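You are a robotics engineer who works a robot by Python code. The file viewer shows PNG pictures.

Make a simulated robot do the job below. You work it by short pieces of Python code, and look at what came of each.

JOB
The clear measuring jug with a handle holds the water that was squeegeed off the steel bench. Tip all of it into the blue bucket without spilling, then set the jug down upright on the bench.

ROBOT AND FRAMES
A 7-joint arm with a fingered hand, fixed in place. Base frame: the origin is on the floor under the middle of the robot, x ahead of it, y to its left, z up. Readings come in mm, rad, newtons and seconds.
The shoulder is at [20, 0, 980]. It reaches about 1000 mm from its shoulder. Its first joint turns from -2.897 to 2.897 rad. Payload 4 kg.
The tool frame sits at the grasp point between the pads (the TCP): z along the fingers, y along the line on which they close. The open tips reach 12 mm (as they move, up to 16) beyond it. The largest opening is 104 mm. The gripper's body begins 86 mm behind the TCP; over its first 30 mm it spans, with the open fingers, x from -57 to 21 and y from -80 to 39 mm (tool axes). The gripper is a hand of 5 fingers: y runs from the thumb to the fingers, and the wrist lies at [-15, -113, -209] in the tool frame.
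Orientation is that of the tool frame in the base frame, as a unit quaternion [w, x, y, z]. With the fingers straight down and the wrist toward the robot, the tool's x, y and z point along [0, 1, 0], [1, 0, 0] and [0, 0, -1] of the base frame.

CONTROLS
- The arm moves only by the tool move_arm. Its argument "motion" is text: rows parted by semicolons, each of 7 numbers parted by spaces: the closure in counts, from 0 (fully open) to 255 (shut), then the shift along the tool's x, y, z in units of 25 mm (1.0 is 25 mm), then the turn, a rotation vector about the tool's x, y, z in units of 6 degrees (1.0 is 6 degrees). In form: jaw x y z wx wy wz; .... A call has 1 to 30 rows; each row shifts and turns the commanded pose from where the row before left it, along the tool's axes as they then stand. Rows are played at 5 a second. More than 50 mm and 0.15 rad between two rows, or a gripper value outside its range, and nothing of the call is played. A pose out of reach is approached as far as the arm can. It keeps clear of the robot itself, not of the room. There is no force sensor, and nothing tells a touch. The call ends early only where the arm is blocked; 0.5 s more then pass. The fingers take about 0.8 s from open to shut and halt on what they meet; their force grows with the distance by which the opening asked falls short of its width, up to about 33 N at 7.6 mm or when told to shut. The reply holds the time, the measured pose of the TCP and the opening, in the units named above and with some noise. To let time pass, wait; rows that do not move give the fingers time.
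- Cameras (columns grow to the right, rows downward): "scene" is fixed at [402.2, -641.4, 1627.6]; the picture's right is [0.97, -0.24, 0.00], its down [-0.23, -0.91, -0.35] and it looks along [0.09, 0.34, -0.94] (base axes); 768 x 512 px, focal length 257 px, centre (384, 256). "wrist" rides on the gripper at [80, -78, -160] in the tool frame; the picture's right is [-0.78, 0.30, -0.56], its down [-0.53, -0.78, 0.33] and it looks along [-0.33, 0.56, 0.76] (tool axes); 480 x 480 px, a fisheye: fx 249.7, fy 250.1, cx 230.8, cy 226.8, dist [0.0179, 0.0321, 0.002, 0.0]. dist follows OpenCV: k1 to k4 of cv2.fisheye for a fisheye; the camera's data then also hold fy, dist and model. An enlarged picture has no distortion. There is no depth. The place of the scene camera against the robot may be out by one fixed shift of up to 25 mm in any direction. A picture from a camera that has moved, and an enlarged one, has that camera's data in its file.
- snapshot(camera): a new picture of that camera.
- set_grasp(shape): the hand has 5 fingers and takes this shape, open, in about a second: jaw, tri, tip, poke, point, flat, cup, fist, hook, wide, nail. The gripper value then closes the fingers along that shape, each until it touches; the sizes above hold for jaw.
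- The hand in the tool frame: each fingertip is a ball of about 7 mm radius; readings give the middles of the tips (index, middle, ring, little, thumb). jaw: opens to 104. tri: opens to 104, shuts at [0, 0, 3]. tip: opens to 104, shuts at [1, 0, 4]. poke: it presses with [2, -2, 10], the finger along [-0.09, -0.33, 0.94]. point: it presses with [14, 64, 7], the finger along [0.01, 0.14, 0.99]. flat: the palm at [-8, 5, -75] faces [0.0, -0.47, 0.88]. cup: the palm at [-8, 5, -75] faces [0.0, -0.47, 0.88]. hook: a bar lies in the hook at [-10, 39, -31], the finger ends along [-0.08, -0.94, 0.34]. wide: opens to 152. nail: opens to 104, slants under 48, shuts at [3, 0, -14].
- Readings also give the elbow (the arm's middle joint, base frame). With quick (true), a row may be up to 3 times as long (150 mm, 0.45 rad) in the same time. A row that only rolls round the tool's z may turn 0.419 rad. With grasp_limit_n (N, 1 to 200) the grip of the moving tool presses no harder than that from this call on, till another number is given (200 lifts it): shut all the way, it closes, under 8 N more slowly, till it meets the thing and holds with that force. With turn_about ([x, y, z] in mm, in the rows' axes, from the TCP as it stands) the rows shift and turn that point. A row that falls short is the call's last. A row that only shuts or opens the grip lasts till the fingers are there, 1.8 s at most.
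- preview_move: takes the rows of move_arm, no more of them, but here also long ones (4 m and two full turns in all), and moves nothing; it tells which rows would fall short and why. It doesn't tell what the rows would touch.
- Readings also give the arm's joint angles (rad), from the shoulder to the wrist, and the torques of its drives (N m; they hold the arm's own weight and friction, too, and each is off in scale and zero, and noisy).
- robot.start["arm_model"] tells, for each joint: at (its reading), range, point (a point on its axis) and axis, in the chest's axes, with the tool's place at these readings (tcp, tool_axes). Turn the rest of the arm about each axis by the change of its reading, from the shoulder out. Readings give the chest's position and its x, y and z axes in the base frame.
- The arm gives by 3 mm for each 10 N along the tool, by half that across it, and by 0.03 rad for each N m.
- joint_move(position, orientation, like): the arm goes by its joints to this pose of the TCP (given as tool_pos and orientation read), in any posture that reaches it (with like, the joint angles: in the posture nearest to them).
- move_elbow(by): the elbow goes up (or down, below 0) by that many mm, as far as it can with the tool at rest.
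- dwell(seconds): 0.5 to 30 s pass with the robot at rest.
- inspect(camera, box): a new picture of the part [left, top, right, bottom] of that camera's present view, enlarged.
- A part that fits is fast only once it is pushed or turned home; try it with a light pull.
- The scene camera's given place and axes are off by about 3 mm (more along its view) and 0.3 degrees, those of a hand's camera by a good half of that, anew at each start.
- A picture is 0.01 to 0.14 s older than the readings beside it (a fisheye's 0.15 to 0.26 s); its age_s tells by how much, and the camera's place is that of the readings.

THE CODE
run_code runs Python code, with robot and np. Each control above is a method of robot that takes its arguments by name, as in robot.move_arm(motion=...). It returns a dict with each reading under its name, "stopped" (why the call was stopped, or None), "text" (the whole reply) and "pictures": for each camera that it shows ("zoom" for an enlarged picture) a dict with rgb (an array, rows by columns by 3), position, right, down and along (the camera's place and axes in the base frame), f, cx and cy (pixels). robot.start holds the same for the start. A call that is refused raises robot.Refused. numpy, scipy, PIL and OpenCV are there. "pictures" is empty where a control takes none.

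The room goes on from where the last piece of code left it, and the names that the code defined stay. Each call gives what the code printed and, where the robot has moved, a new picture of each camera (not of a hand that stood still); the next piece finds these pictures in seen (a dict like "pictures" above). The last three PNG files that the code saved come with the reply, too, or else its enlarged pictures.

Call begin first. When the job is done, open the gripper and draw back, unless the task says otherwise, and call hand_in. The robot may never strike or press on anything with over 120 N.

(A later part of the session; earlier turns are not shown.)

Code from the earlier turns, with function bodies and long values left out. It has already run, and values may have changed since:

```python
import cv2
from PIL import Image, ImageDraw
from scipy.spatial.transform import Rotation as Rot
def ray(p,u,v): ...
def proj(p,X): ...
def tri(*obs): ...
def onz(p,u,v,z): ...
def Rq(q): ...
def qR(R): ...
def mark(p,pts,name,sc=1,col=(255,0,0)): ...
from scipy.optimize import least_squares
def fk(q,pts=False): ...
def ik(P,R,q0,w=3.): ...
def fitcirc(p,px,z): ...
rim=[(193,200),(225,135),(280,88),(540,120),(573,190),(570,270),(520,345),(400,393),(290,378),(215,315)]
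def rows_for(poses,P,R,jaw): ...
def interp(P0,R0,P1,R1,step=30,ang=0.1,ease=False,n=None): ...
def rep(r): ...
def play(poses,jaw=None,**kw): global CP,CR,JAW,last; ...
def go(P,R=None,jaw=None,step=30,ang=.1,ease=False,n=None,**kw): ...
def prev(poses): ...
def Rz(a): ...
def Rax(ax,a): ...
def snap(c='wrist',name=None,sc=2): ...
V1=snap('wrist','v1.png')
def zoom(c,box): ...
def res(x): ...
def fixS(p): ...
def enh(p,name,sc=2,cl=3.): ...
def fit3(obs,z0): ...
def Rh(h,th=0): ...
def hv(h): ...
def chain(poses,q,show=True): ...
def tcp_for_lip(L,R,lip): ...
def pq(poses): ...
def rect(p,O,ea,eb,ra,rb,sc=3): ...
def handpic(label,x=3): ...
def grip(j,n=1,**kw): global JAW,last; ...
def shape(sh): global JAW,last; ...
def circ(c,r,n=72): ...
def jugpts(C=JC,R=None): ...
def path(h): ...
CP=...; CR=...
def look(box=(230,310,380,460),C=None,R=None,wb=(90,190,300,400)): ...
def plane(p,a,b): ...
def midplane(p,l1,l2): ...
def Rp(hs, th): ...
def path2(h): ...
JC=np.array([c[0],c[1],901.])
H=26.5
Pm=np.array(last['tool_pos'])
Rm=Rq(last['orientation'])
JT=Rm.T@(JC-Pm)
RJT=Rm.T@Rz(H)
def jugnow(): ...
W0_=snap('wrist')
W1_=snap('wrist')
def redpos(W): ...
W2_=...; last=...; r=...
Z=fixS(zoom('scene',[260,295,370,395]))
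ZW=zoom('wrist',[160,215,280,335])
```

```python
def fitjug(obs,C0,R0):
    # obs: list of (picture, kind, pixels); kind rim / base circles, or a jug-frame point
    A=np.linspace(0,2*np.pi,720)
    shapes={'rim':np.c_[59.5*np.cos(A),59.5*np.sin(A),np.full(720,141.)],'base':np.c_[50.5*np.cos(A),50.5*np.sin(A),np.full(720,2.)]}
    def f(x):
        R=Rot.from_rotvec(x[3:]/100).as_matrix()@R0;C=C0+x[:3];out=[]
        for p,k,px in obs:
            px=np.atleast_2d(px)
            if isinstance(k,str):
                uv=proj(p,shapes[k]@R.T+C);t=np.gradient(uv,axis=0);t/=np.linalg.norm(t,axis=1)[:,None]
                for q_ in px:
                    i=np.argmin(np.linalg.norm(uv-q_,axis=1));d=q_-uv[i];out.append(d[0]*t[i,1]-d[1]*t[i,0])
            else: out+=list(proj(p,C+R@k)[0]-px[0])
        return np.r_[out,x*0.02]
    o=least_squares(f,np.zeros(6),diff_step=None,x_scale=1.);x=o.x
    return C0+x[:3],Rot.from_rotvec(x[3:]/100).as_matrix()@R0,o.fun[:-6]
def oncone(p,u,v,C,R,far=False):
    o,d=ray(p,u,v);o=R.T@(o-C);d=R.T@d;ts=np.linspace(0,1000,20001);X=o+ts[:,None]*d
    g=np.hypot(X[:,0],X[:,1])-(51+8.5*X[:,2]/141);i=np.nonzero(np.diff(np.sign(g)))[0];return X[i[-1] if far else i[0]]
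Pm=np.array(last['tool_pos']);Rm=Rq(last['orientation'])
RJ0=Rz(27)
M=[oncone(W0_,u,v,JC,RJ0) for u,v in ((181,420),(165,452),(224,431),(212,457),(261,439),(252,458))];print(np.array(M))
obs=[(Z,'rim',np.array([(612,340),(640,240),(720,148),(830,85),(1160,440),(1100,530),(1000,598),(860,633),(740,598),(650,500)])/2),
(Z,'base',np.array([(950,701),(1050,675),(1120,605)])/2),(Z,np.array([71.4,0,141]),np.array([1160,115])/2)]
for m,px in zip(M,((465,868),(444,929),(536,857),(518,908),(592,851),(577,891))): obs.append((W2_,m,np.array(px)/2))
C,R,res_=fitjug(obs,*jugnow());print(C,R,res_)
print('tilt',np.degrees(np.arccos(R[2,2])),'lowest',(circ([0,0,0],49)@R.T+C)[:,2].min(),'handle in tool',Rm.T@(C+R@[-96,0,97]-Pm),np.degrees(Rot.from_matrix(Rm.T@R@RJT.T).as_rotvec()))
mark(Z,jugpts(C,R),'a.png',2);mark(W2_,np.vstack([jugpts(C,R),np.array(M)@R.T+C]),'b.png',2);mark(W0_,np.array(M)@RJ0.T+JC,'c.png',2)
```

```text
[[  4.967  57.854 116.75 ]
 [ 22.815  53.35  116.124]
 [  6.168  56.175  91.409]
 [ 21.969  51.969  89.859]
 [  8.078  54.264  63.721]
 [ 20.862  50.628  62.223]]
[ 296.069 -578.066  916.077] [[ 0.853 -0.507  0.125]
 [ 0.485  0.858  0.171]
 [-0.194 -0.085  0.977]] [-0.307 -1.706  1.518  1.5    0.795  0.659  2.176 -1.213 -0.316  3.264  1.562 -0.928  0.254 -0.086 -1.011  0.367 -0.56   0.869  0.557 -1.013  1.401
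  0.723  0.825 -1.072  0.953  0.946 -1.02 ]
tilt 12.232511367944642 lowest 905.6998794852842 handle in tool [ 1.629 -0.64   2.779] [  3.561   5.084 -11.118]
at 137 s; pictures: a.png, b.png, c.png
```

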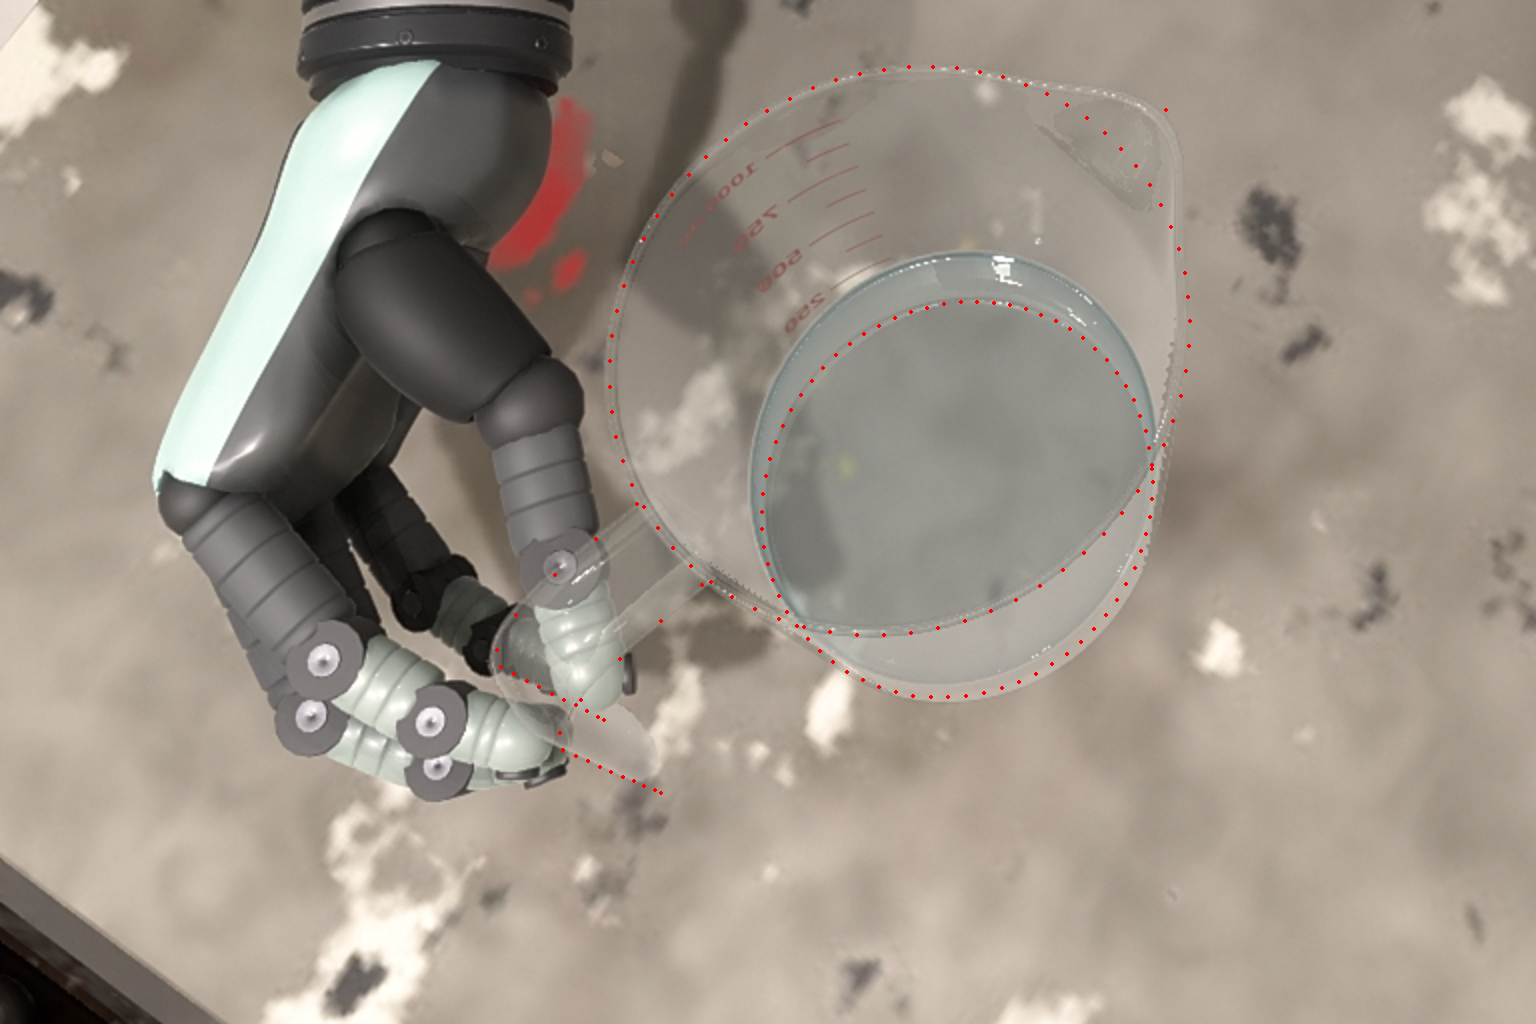

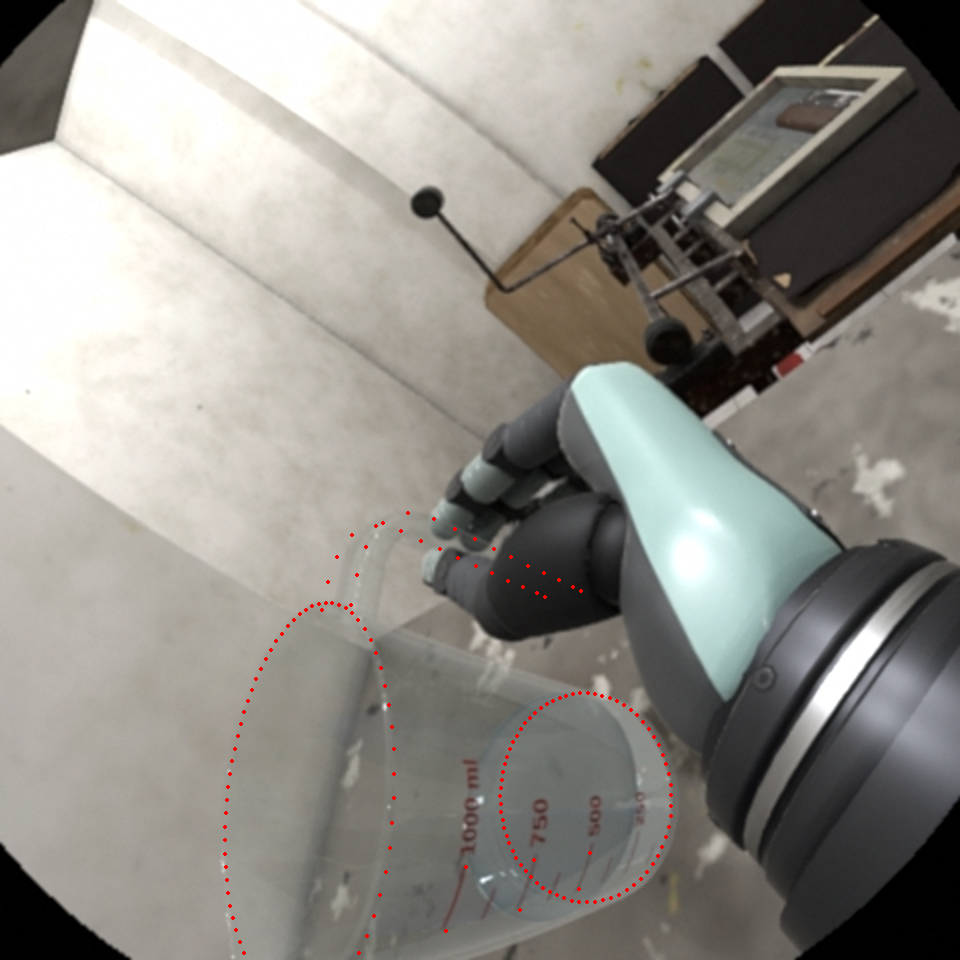

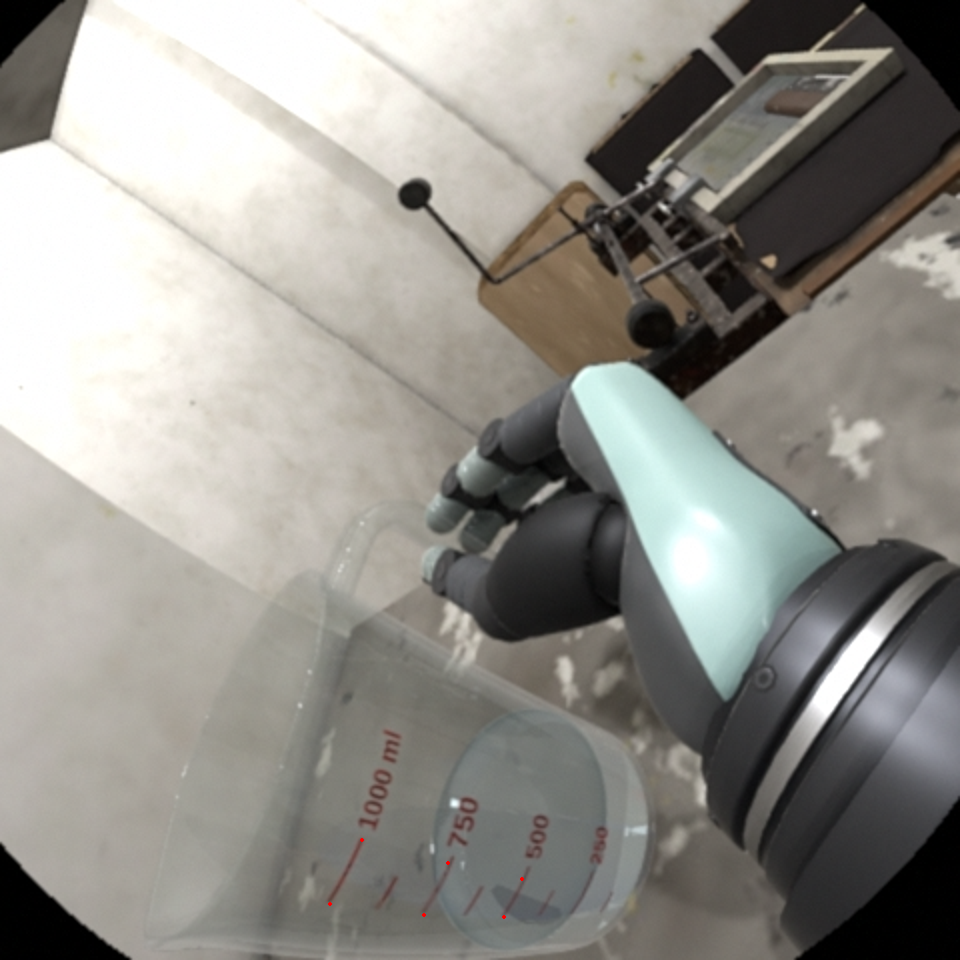

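```python
JT=Rm.T@(C-Pm);RJT=Rm.T@R
def redimg():
    p=zoom('wrist',[190,355,330,475]);a=p['rgb'].astype(np.float32)
    g=np.clip(a[...,0]-(a[...,1]+a[...,2])/2-8,0,60);return p,cv2.GaussianBlur(g,(0,0),2)
def shift(g0,g1):
    T=np.eye(2,3,dtype=np.float32);(dx,dy),_=cv2.phaseCorrelate(g0,g1);T[:,2]=dx,dy
    try: cc,T=cv2.findTransformECC(cv2.GaussianBlur(g0,(0,0),2),cv2.GaussianBlur(g1,(0,0),2),T,cv2.MOTION_EUCLIDEAN,(3,100,1e-5))
    except Exception as e: return (dx,dy,'noecc')
    c=np.array([240,240,1.]);return np.round(np.r_[T@c-c[:2],np.degrees(np.arctan2(T[1,0],T[0,0])),cc],2)
p0,g0=redimg()
Rn=Rax(np.cross([0,0,1],hv(29)),8)@CR
low=lambda P,R_:((circ([0,0,0],50)@RJT.T+JT)@R_.T+P)[:,2].min()
Pn=CP.copy();Pn[2]+=915-low(Pn,Rn);print(Pn,'wrist z',(Pn+Rn@[-15,-113,-209])[2])
go(Pn,Rn,ease=True,n=10)
for i in range(5):
    r=robot.dwell(seconds=4 if i else 1);last=r;p1,g1=redimg();print(r['time'],r['width'],r['fingertips'],r['joint torques'][4:],shift(g0,g1))
Z=fixS(zoom('scene',[260,295,370,395]));mark(Z,jugpts(*jugnow()),'a.png',2)
Image.fromarray(np.hstack([p0['rgb'],p1['rgb']])).save('b.png')
ZW=zoom('wrist',[160,215,280,335]);enh(ZW,'c.png',2,2.)
```

```text
[ 225.112 -604.995 1053.029] wrist z 1021.9426315756137
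t 138.9 P [ 223.5 -605.4 1052.7] err [-1.613 -0.405 -0.33 ] rot [ 0.122 -0.187  0.141] w 3.3 stopped None
 q [-1.134, -1.045, -1.824, 1.958, 0.33, -1.553, 0.295] tq [-0.21, 20.43, 8.44, -5.3, -1.88, -0.74, 0.31] elbow [-122.2, -296.5, 1169.0]
139.9 3.3 [[5.3, 8.1, 3.6], [-11.8, 11.1, 3.9], [-28.2, 12.7, -0.7], [-42.1, 5.1, -12.3], [0.2, -8.7, 3.0]] [-1.98, -0.85, 0.36] [-2.54 -0.06  0.7   0.91]
143.9 3.1 [[3.8, 7.3, 4.2], [-12.6, 10.4, 4.6], [-28.2, 12.7, -0.7], [-44.3, 6.6, -11.9], [0.1, -9.0, 2.5]] [-1.98, -0.81, 0.35] [-1.74  0.46  0.93  0.9 ]
147.9 3.1 [[3.8, 7.3, 4.2], [-12.6, 10.4, 4.6], [-28.2, 12.7, -0.7], [-42.3, 4.6, -11.9], [-1.4, -8.8, 3.1]] [-1.95, -0.82, 0.36] [ 4.99  1.07 -0.13  0.85]
151.9 3.1 [[3.8, 7.3, 4.2], [-12.6, 10.4, 4.6], [-28.2, 12.7, -0.7], [-42.7, 6.6, -12.1], [-1.4, -8.8, 3.1]] [-1.96, -0.87, 0.36] [ 5.02  0.03 -0.14  0.87]
155.9 3.2 [[7.4, 8.4, 4.1], [-12.6, 10.4, 4.6], [-29.5, 13.6, 1.5], [-42.7, 6.6, -12.1], [0.7, -9.3, 2.7]] [-1.97, -0.84, 0.36] [-4.15 -4.26  1.45  0.89]
at 156 s; pictures: scene, wrist, a.png, b.png, c.png
```

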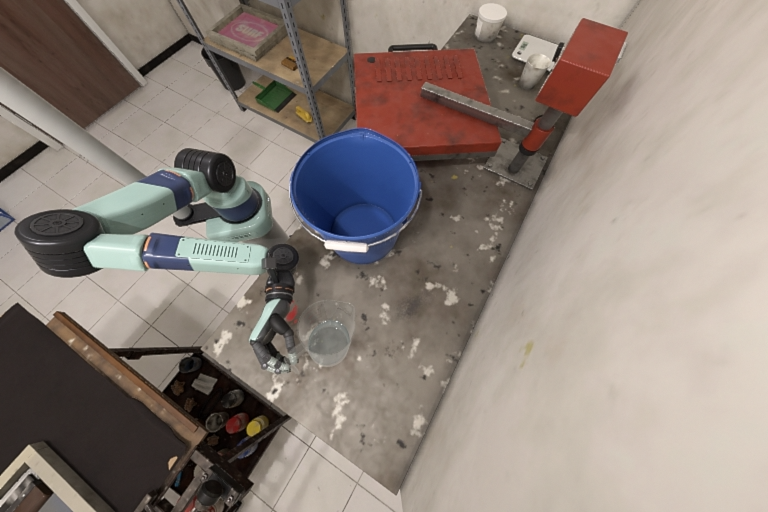

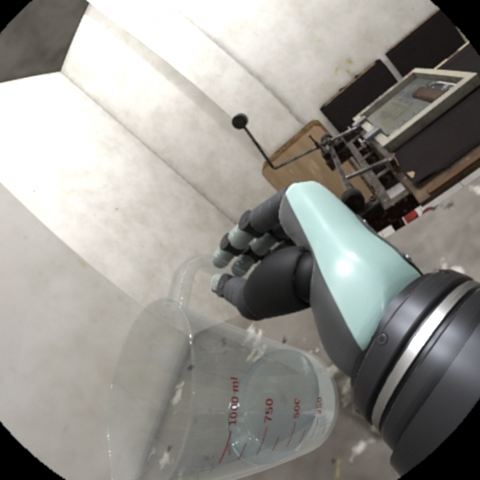

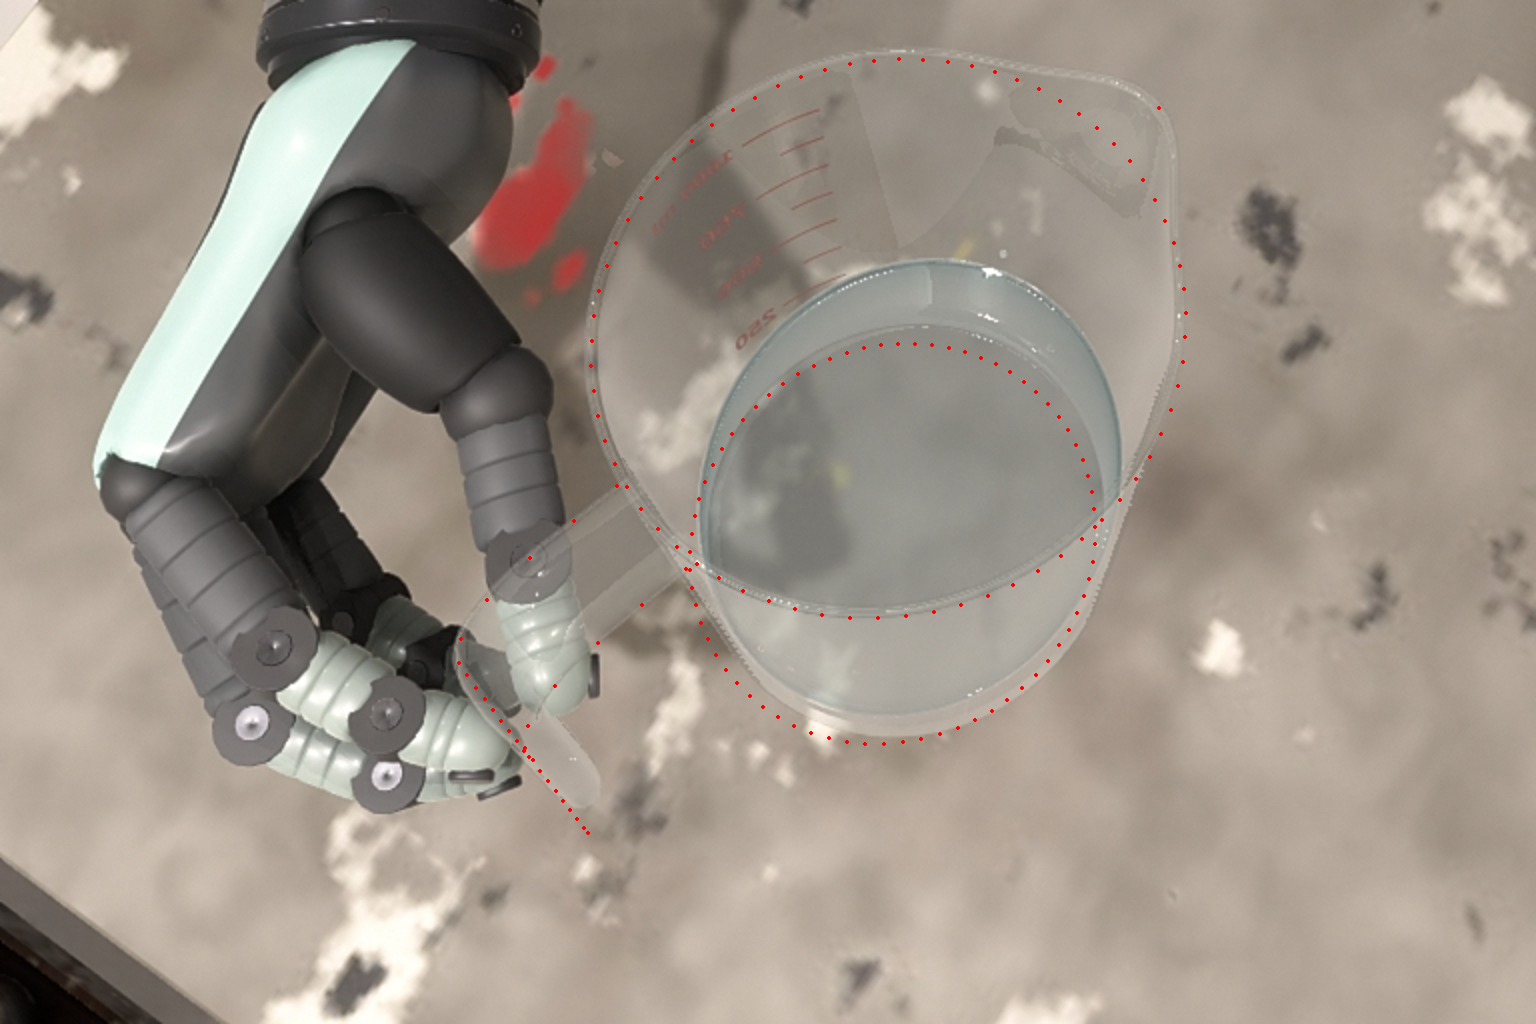

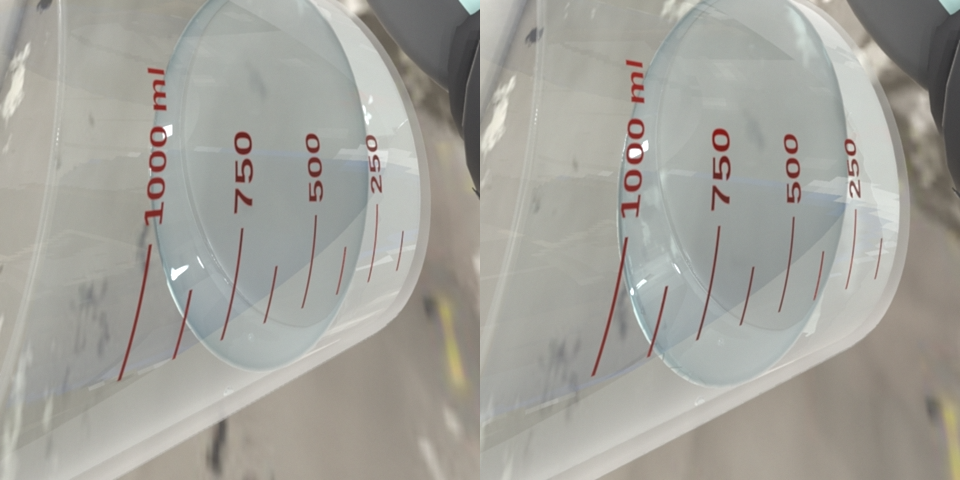

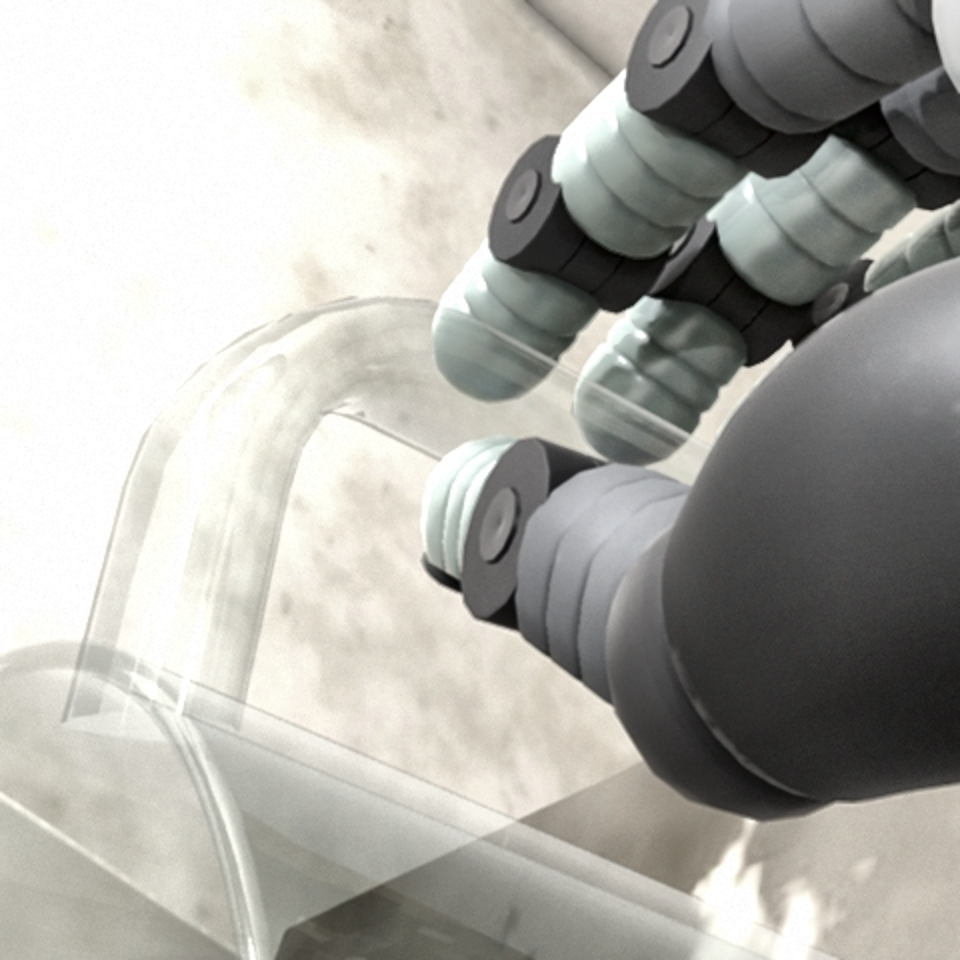

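```python
ZBk=fixS(zoom('scene',[270,110,440,280]));Image.fromarray(ZBk['rgb']).save('a.png')
v1rim=np.array([(275,181),(380,210),(450,280),(478,360),(460,440),(400,487),(320,502),(240,490),(180,440)])/2
bf,e=fit3([(ZBk,rim),(V1,v1rim)],1160) if False else (None,None)
def f(x): return np.concatenate([[np.hypot(*(onz(p,u,v,x[2])[:2]-x[:2]))-x[3] for u,v in px] for p,px in [(ZBk,rim),(V1,v1rim)]])
o=least_squares(f,[442,-280,1160,142]);print(o.x,o.fun)
BC=o.x[:3].copy();BR=o.x[3]
lipJ=np.array([71.4,0,141.])
def Rj(h,th): return Rax(np.cross([0,0,1],hv(h)),th)@Rz(h)
def toolpose(L,h,th):
    R=Rj(h,th)@RJT.T;return np.array(L)-R@(JT+RJT@lipJ),R
def bdist(X):
    X=np.atleast_2d(X);r=np.hypot(X[:,0]-BC[0],X[:,1]-BC[1]);z=X[:,2]
    zc=np.clip(z,902,BC[2]);rw=104+(BR+8-104)*(zc-902)/(BC[2]-902)
    return np.hypot(np.maximum(np.abs(r-rw+8)-8,0),z-zc)
JP=np.vstack([circ([0,0,z_],51+8.5*z_/141,36) for z_ in (0,35,70,105,141)]+[[lipJ]])
def clear(P,R,q):
    J=fk(q,True)[2];fa=np.linspace(J[3],J[5],12)
    hand=np.linspace([-15,-113,-209],[-15,20,-60],8)@R.T+P
    return dict(jug=bdist((JP@RJT.T+JT)@R.T+P).min(),hand=bdist(hand).min()-50,cam=bdist(P+R@[80,-78,-160]).min()-35,fore=bdist(fa).min()-60)
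HS=62
lip0=CP+CR@(JT+RJT@lipJ);Rj0=CR@RJT;print(lip0,np.degrees(np.arccos(Rj0[2,2])),np.degrees(np.arctan2(Rj0[1,0],Rj0[0,0])))
K=[toolpose(lip0+[-12,-22,60],33,22),toolpose([lip0[0]-12,lip0[1]-22,1345],36,24),toolpose(BC-40*hv(HS)+[0,0,172],HS,26)]
TH=[26,40,55,62,70,80,90,100,115,130];DZ=[172,138,100,82,64,45,32,25,22,22];DR=[-40,-32,-22,-18,-15,-12,-10,-10,-10,-10]
def pourpose(th): return toolpose(BC+np.interp(th,TH,DR)*hv(HS)+[0,0,np.interp(th,TH,DZ)],HS,th)
K+=[pourpose(t) for t in TH[1:]]
q=np.array(last['joint angles']);P_,R_=CP,CR
for P,R in K:
    m={}
    for pp,rr in interp(P_,R_,P,R,25,.1):
        q,e=ik(pp,rr,q)
        for k_,v_ in clear(pp,rr,q).items(): m[k_]=int(min(m.get(k_,999),v_))
    P_,R_=P,R;print(np.round(P),q,m)
print(pq(K))
```

```text
[ 439.026 -283.425 1165.725  140.548] [-4.282 -0.869  3.381  5.347  0.18   0.278  1.219 -1.444 -2.499 -5.604 -8.614  0.314  1.383  2.851  3.806  1.256  1.195  4.452 -2.349]
[ 375.349 -518.571 1041.264] 19.722249755748994 29.542764864385486
[ 217. -632. 1122.] [-1.043 -0.926 -1.711  1.864  0.477 -1.343  0.103] {'jug': 115, 'hand': 61, 'cam': 79, 'fore': 50}
[ 223. -639. 1372.] [-0.984 -0.692 -1.431  1.429  0.895 -1.059 -0.414] {'jug': 117, 'hand': 62, 'cam': 104, 'fore': 52}
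[ 338. -468. 1370.] [-0.812 -0.707 -1.043  1.743  0.983 -0.935 -0.425] {'jug': 54, 'hand': 142, 'cam': 240, 'fore': 132}
[ 347. -449. 1377.] [-0.793 -0.689 -1.056  1.808  0.758 -0.907 -0.412] {'jug': 43, 'hand': 121, 'cam': 217, 'fore': 111}
[ 363. -419. 1377.] [-0.787 -0.671 -1.069  1.883  0.514 -0.915 -0.404] {'jug': 35, 'hand': 96, 'cam': 184, 'fore': 85}
[ 372. -403. 1374.] [-0.788 -0.661 -1.078  1.919  0.404 -0.926 -0.406] {'jug': 33, 'hand': 83, 'cam': 166, 'fore': 73}
[ 382. -384. 1372.] [-0.789 -0.646 -1.089  1.954  0.285 -0.937 -0.415] {'jug': 34, 'hand': 71, 'cam': 146, 'fore': 61}
[ 396. -358. 1368.] [-0.79  -0.622 -1.101  1.99   0.147 -0.949 -0.437] {'jug': 37, 'hand': 59, 'cam': 121, 'fore': 48}
[ 410. -331. 1365.] [-0.787 -0.591 -1.105  2.015  0.024 -0.95  -0.469] {'jug': 46, 'hand': 50, 'cam': 99, 'fore': 40}
[ 424. -305. 1364.] [-0.778 -0.56  -1.102  2.029 -0.092 -0.937 -0.507] {'jug': 58, 'hand': 46, 'cam': 81, 'fore': 36}
[ 446. -265. 1359.] [-0.758 -0.511 -1.082  2.041 -0.254 -0.899 -0.572] {'jug': 72, 'hand': 44, 'cam': 57, 'fore': 34}
[ 466. -226. 1345.] [-0.738 -0.466 -1.06   2.051 -0.413 -0.852 -0.638] {'jug': 94, 'hand': 42, 'cam': 34, 'fore': 32}
every row is in reach
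at 156 s; pictures: scene, wrist, a.png
```

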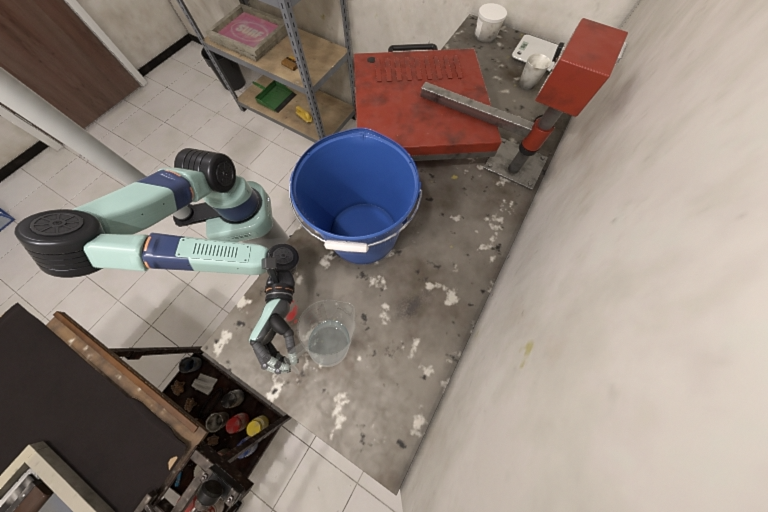

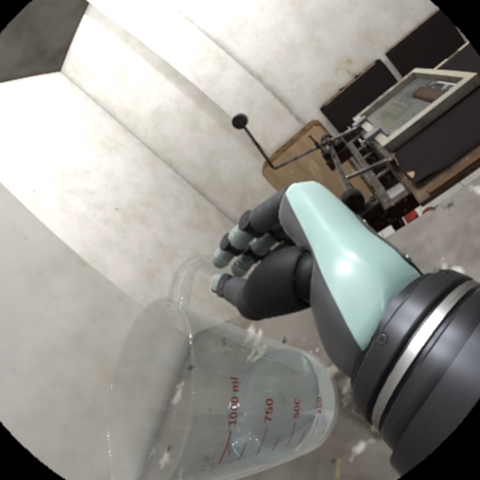

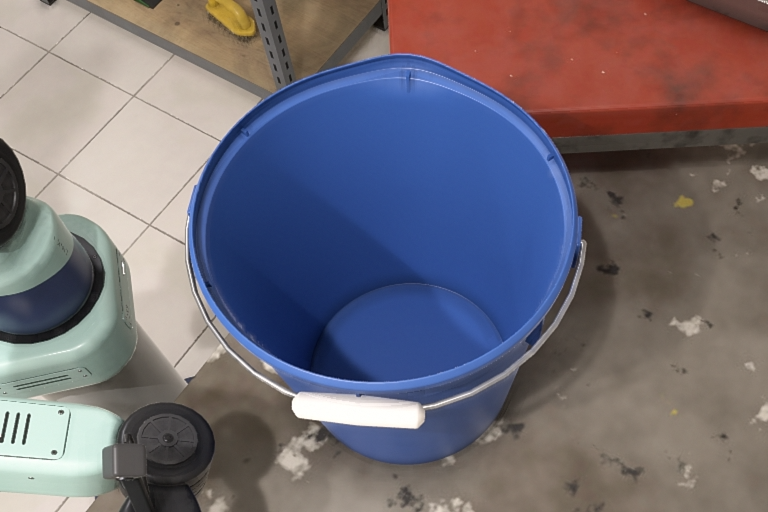

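```python
from scipy.interpolate import PchipInterpolator
def smooth(keys,n):
    Ps=np.array([CP]+[k[0] for k in keys]);ws=np.array([np.zeros(3)]+[Rot.from_matrix(CR.T@k[1]).as_rotvec() for k in keys])
    d=np.r_[0,np.cumsum(np.linalg.norm(np.diff(Ps,axis=0),axis=1)+200*np.linalg.norm(np.diff(ws,axis=0),axis=1))]
    f=PchipInterpolator(d/d[-1],np.c_[Ps,ws]);t=(1-np.cos(np.pi*np.arange(1,n+1)/n))/2
    return [(x[:3],CR@Rot.from_rotvec(x[3:]).as_matrix()) for x in f(t)]
play(smooth(K[:2],26))
p1,g1=redimg();print(last['width'],last['fingertips'],shift(g0,g1))
```

```text
t 161.6 P [ 222.7 -638.2 1371.8] err [-0.068  0.879  0.133] rot [0.111 0.236 0.072] w 3.3 stopped None
 q [-0.979, -0.661, -1.459, 1.429, 0.923, -1.037, -0.398] tq [-0.96, 16.24, 6.02, -9.29, -1.7, 0.27, 0.32] elbow [-107.8, -192.5, 1282.1]
3.3 [[6.0, 7.6, 4.0], [-11.4, 10.8, 4.3], [-27.8, 12.6, -0.1], [-43.0, 5.5, -12.7], [0.8, -8.5, 2.9]] [-23.     5.86   2.8    0.86]
at 162 s; pictures: scene, wrist, 214_zoom.png
```

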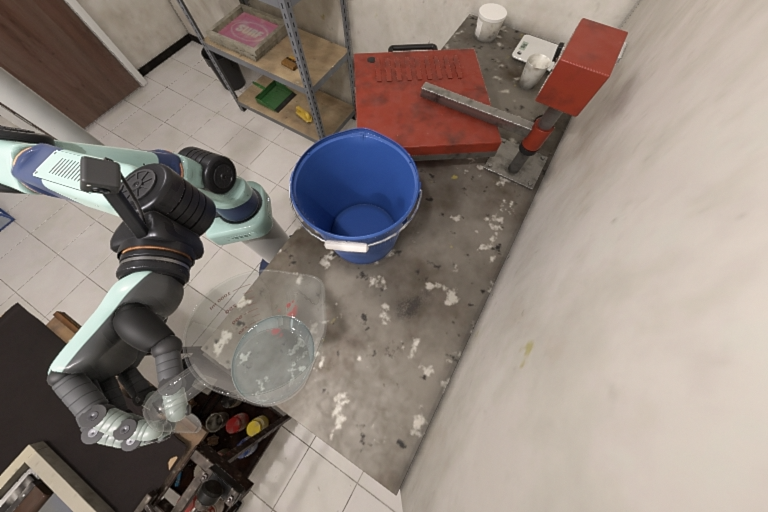

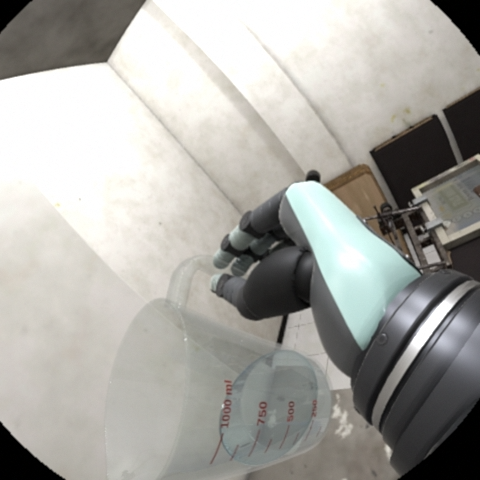

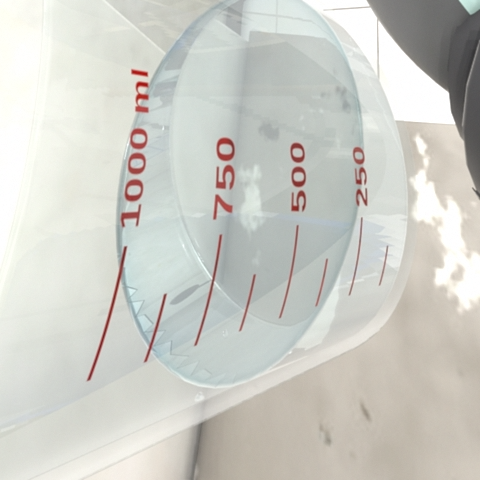

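```python
play(smooth([K[2],pourpose(35),pourpose(45)],28))
p1,g1=redimg();print(last['width'],last['fingertips'],shift(g0,g1))
W=snap('wrist');Sn=fixS(snap('scene'))
mark(W,np.vstack([jugpts(*jugnow()),circ(BC,BR),[BC]]),'a.png',2);mark(Sn,np.vstack([jugpts(*jugnow()),circ(BC,BR),[BC]]),'b.png',2)
```

```text
t 167.4 P [ 351.4 -441.3 1377. ] err [-0.835 -0.902 -0.461] rot [ 0.076 -0.161 -0.091] w 2.7 stopped None
 q [-0.754, -0.646, -1.066, 1.833, 0.682, -0.881, -0.361] tq [-0.11, 9.32, 6.01, -9.78, -1.41, -0.49, 0.22] elbow [-148.7, -154.7, 1285.0]
2.7 [[7.3, 8.1, 3.5], [-10.9, 10.3, 4.4], [-27.8, 12.6, -0.1], [-42.9, 5.0, -12.8], [1.4, -9.5, 3.1]] [-28.84   4.48   3.72   0.77]
at 167 s; pictures: scene, wrist, a.png, b.png
```

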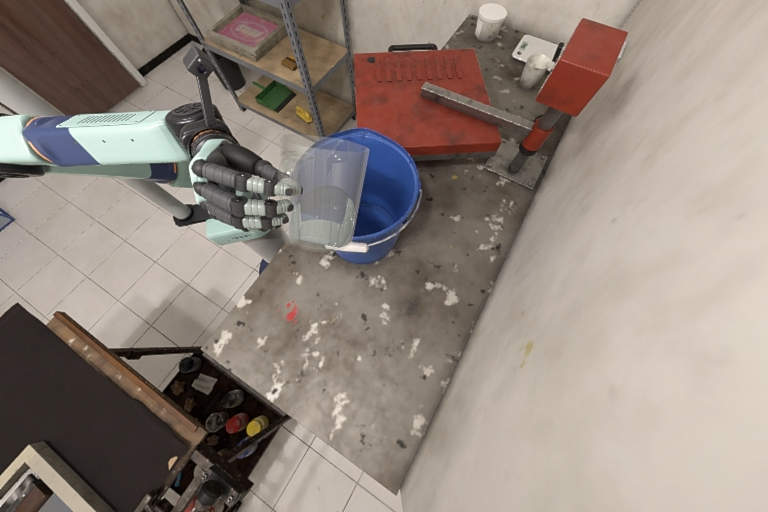

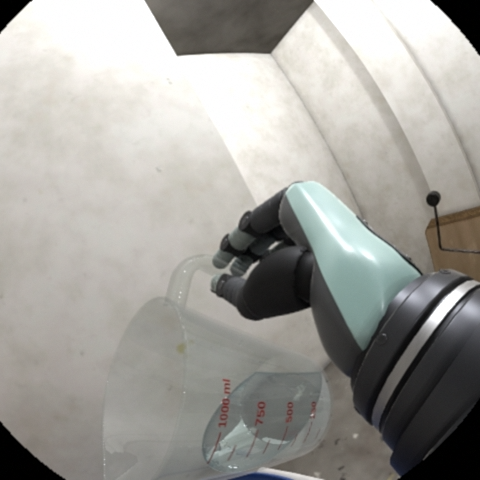

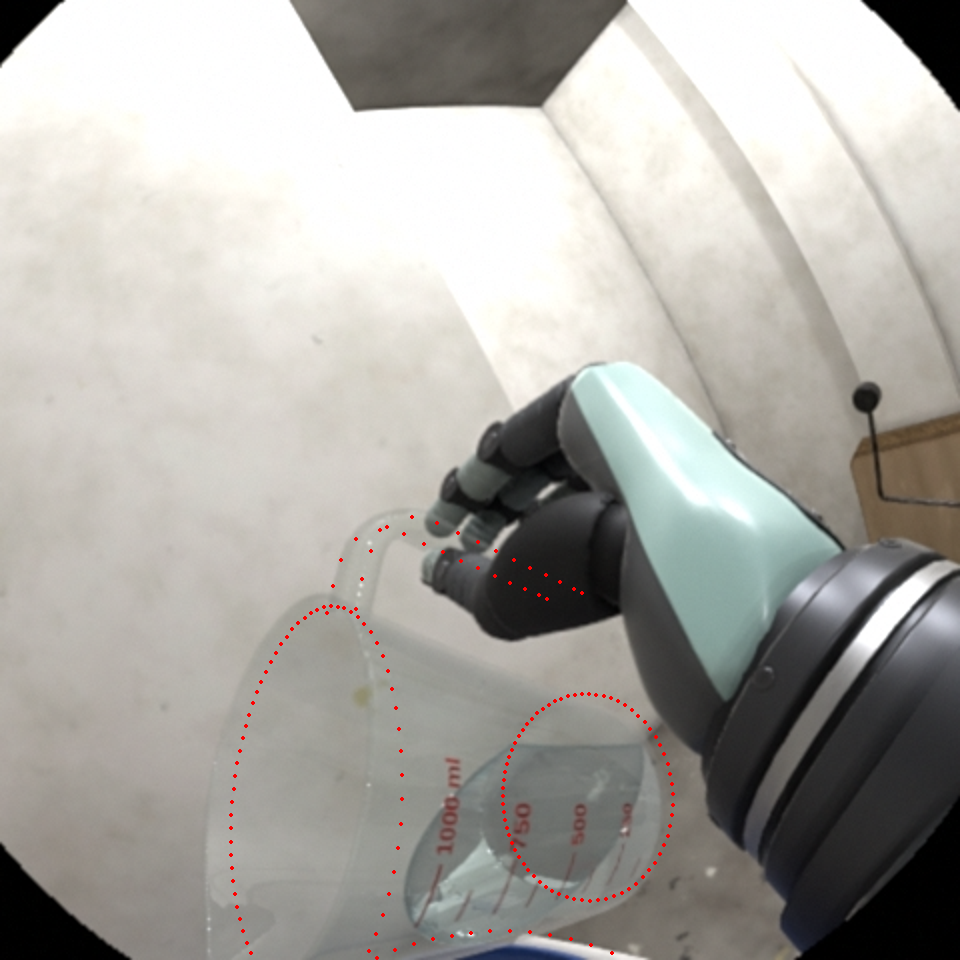

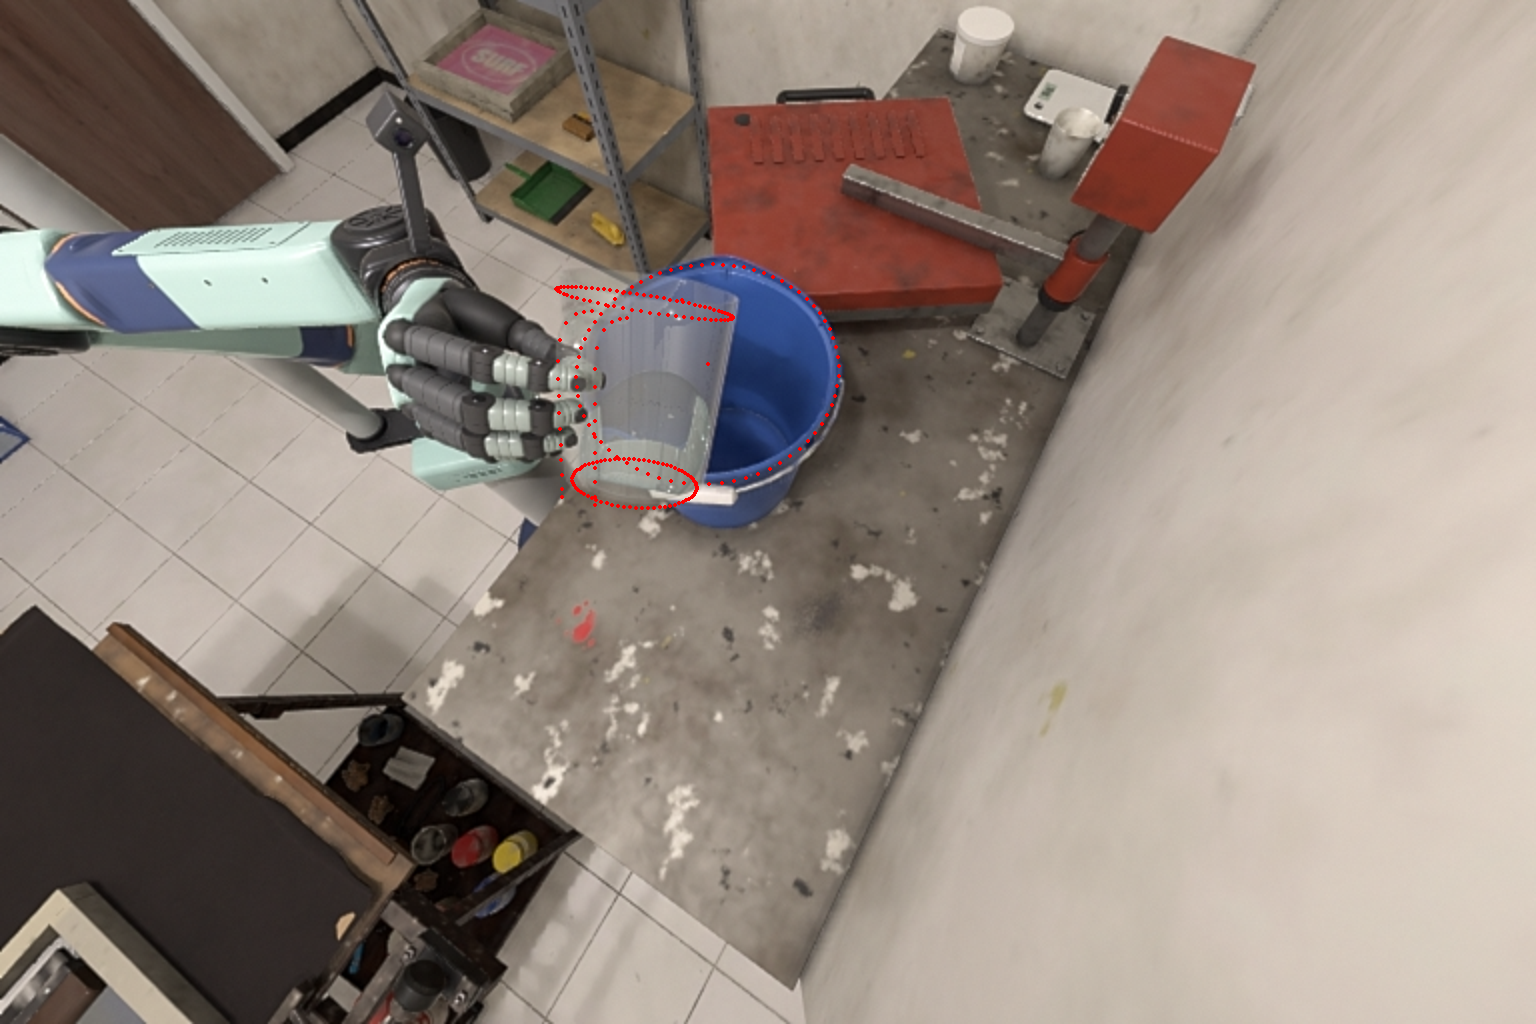

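```python
def tilt(a,b,n):
    t=(1-np.cos(np.pi*np.arange(1,n+1)/n))/2
    return play([pourpose(a+(b-a)*x) for x in t])
tilt(45,64,14)
print(last['width'],last['fingertips'])
tilt(64,73,14)
print(last['width'],last['fingertips'])
Zp=fixS(zoom('scene',[270,90,440,280]));Image.fromarray(Zp['rgb']).resize((1536,1024),Image.BICUBIC).save('a.png')
```

```text
t 170.5 P [ 375.2 -398.  1373.8] err [ 0.545  0.233 -0.177] rot [ 0.083 -0.137  0.042] w 3.0 stopped None
 q [-0.754, -0.62, -1.084, 1.929, 0.37, -0.913, -0.351] tq [-0.36, 8.48, 5.83, -10.04, -1.4, -0.88, 0.18] elbow [-141.7, -152.0, 1288.5]
3.0 [[5.7, 9.4, 3.1], [-10.4, 9.1, 3.8], [-27.5, 10.0, 0.3], [-42.9, 5.0, -12.8], [1.1, -9.7, 2.9]]
t 173.6 P [ 386.4 -374.9 1369.8] err [ 0.002  1.249 -1.254] rot [ 0.026 -0.122  0.061] w 3.0 stopped None
 q [-0.756, -0.599, -1.094, 1.967, 0.241, -0.932, -0.365] tq [-0.38, 7.8, 5.46, -10.91, -1.14, -1.09, 0.11] elbow [-137.1, -146.0, 1294.4]
3.0 [[5.7, 9.4, 3.1], [-10.4, 9.1, 3.8], [-27.5, 10.0, 0.3], [-42.9, 5.0, -12.8], [1.1, -9.7, 2.9]]
at 174 s; pictures: scene, wrist, a.png
```

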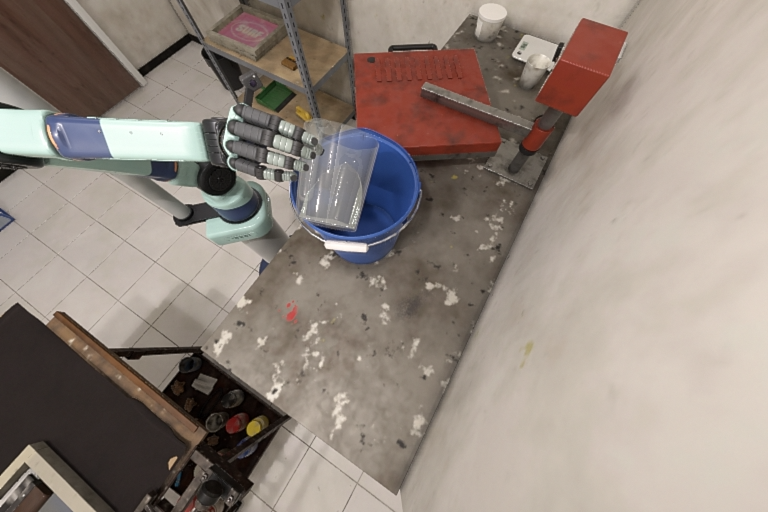

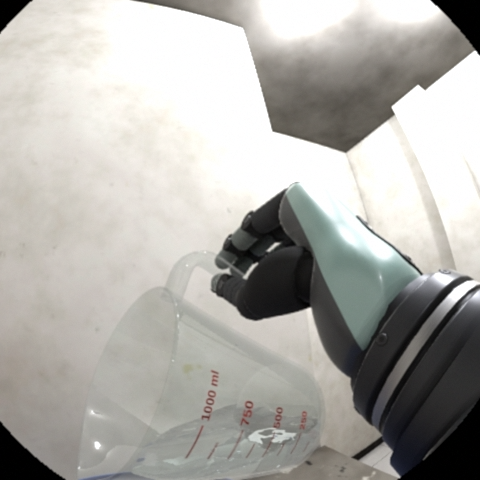

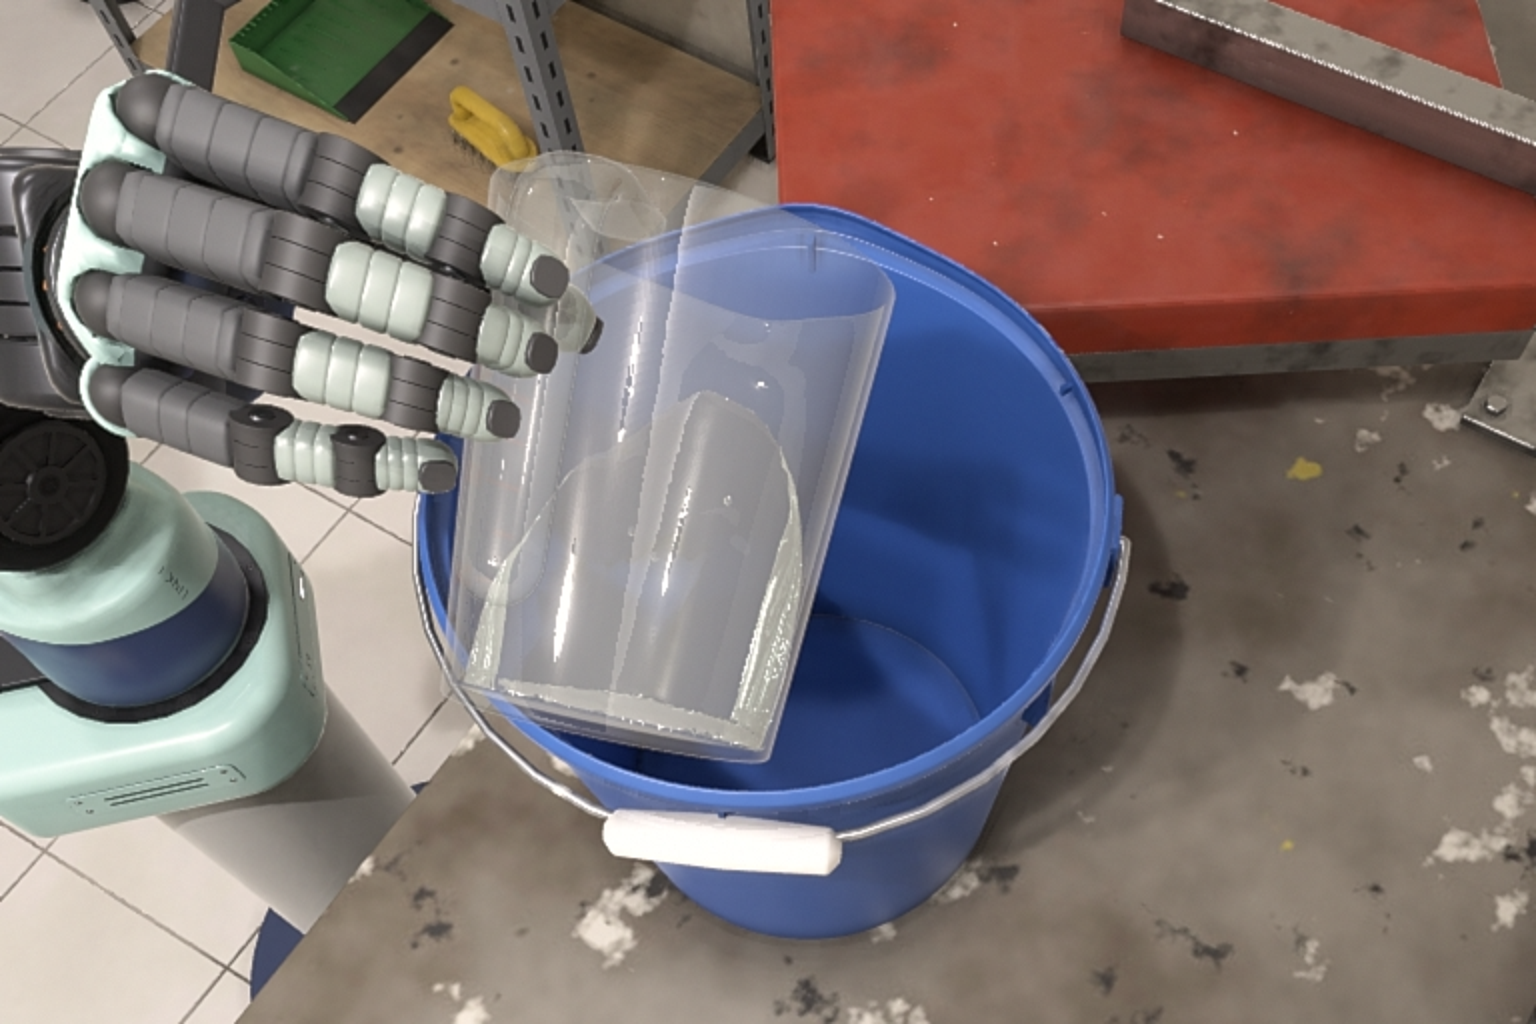

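```python
tilt(73,88,18)
print(last['width'],last['fingertips'])
Zp=fixS(zoom('scene',[270,90,440,280]));Image.fromarray(Zp['rgb']).resize((1536,1024),Image.BICUBIC).save('a.png')
```

```text
t 181.0 P [ 406.5 -337.1 1366.5] err [-0.979 -0.599  0.22 ] rot [-0.128  0.059 -0.046] w 3.5 stopped None
 q [-0.749, -0.555, -1.101, 2.011, 0.049, -0.949, -0.408] tq [-0.61, 6.64, 4.65, -9.85, -0.89, -1.26, 0.11] elbow [-125.2, -136.8, 1304.9]
3.5 [[5.8, 9.8, 3.2], [-10.4, 9.1, 3.8], [-27.7, 7.8, 0.3], [-42.9, 5.0, -12.8], [1.0, -7.8, 2.2]]
at 181 s; pictures: scene, wrist, a.png
```

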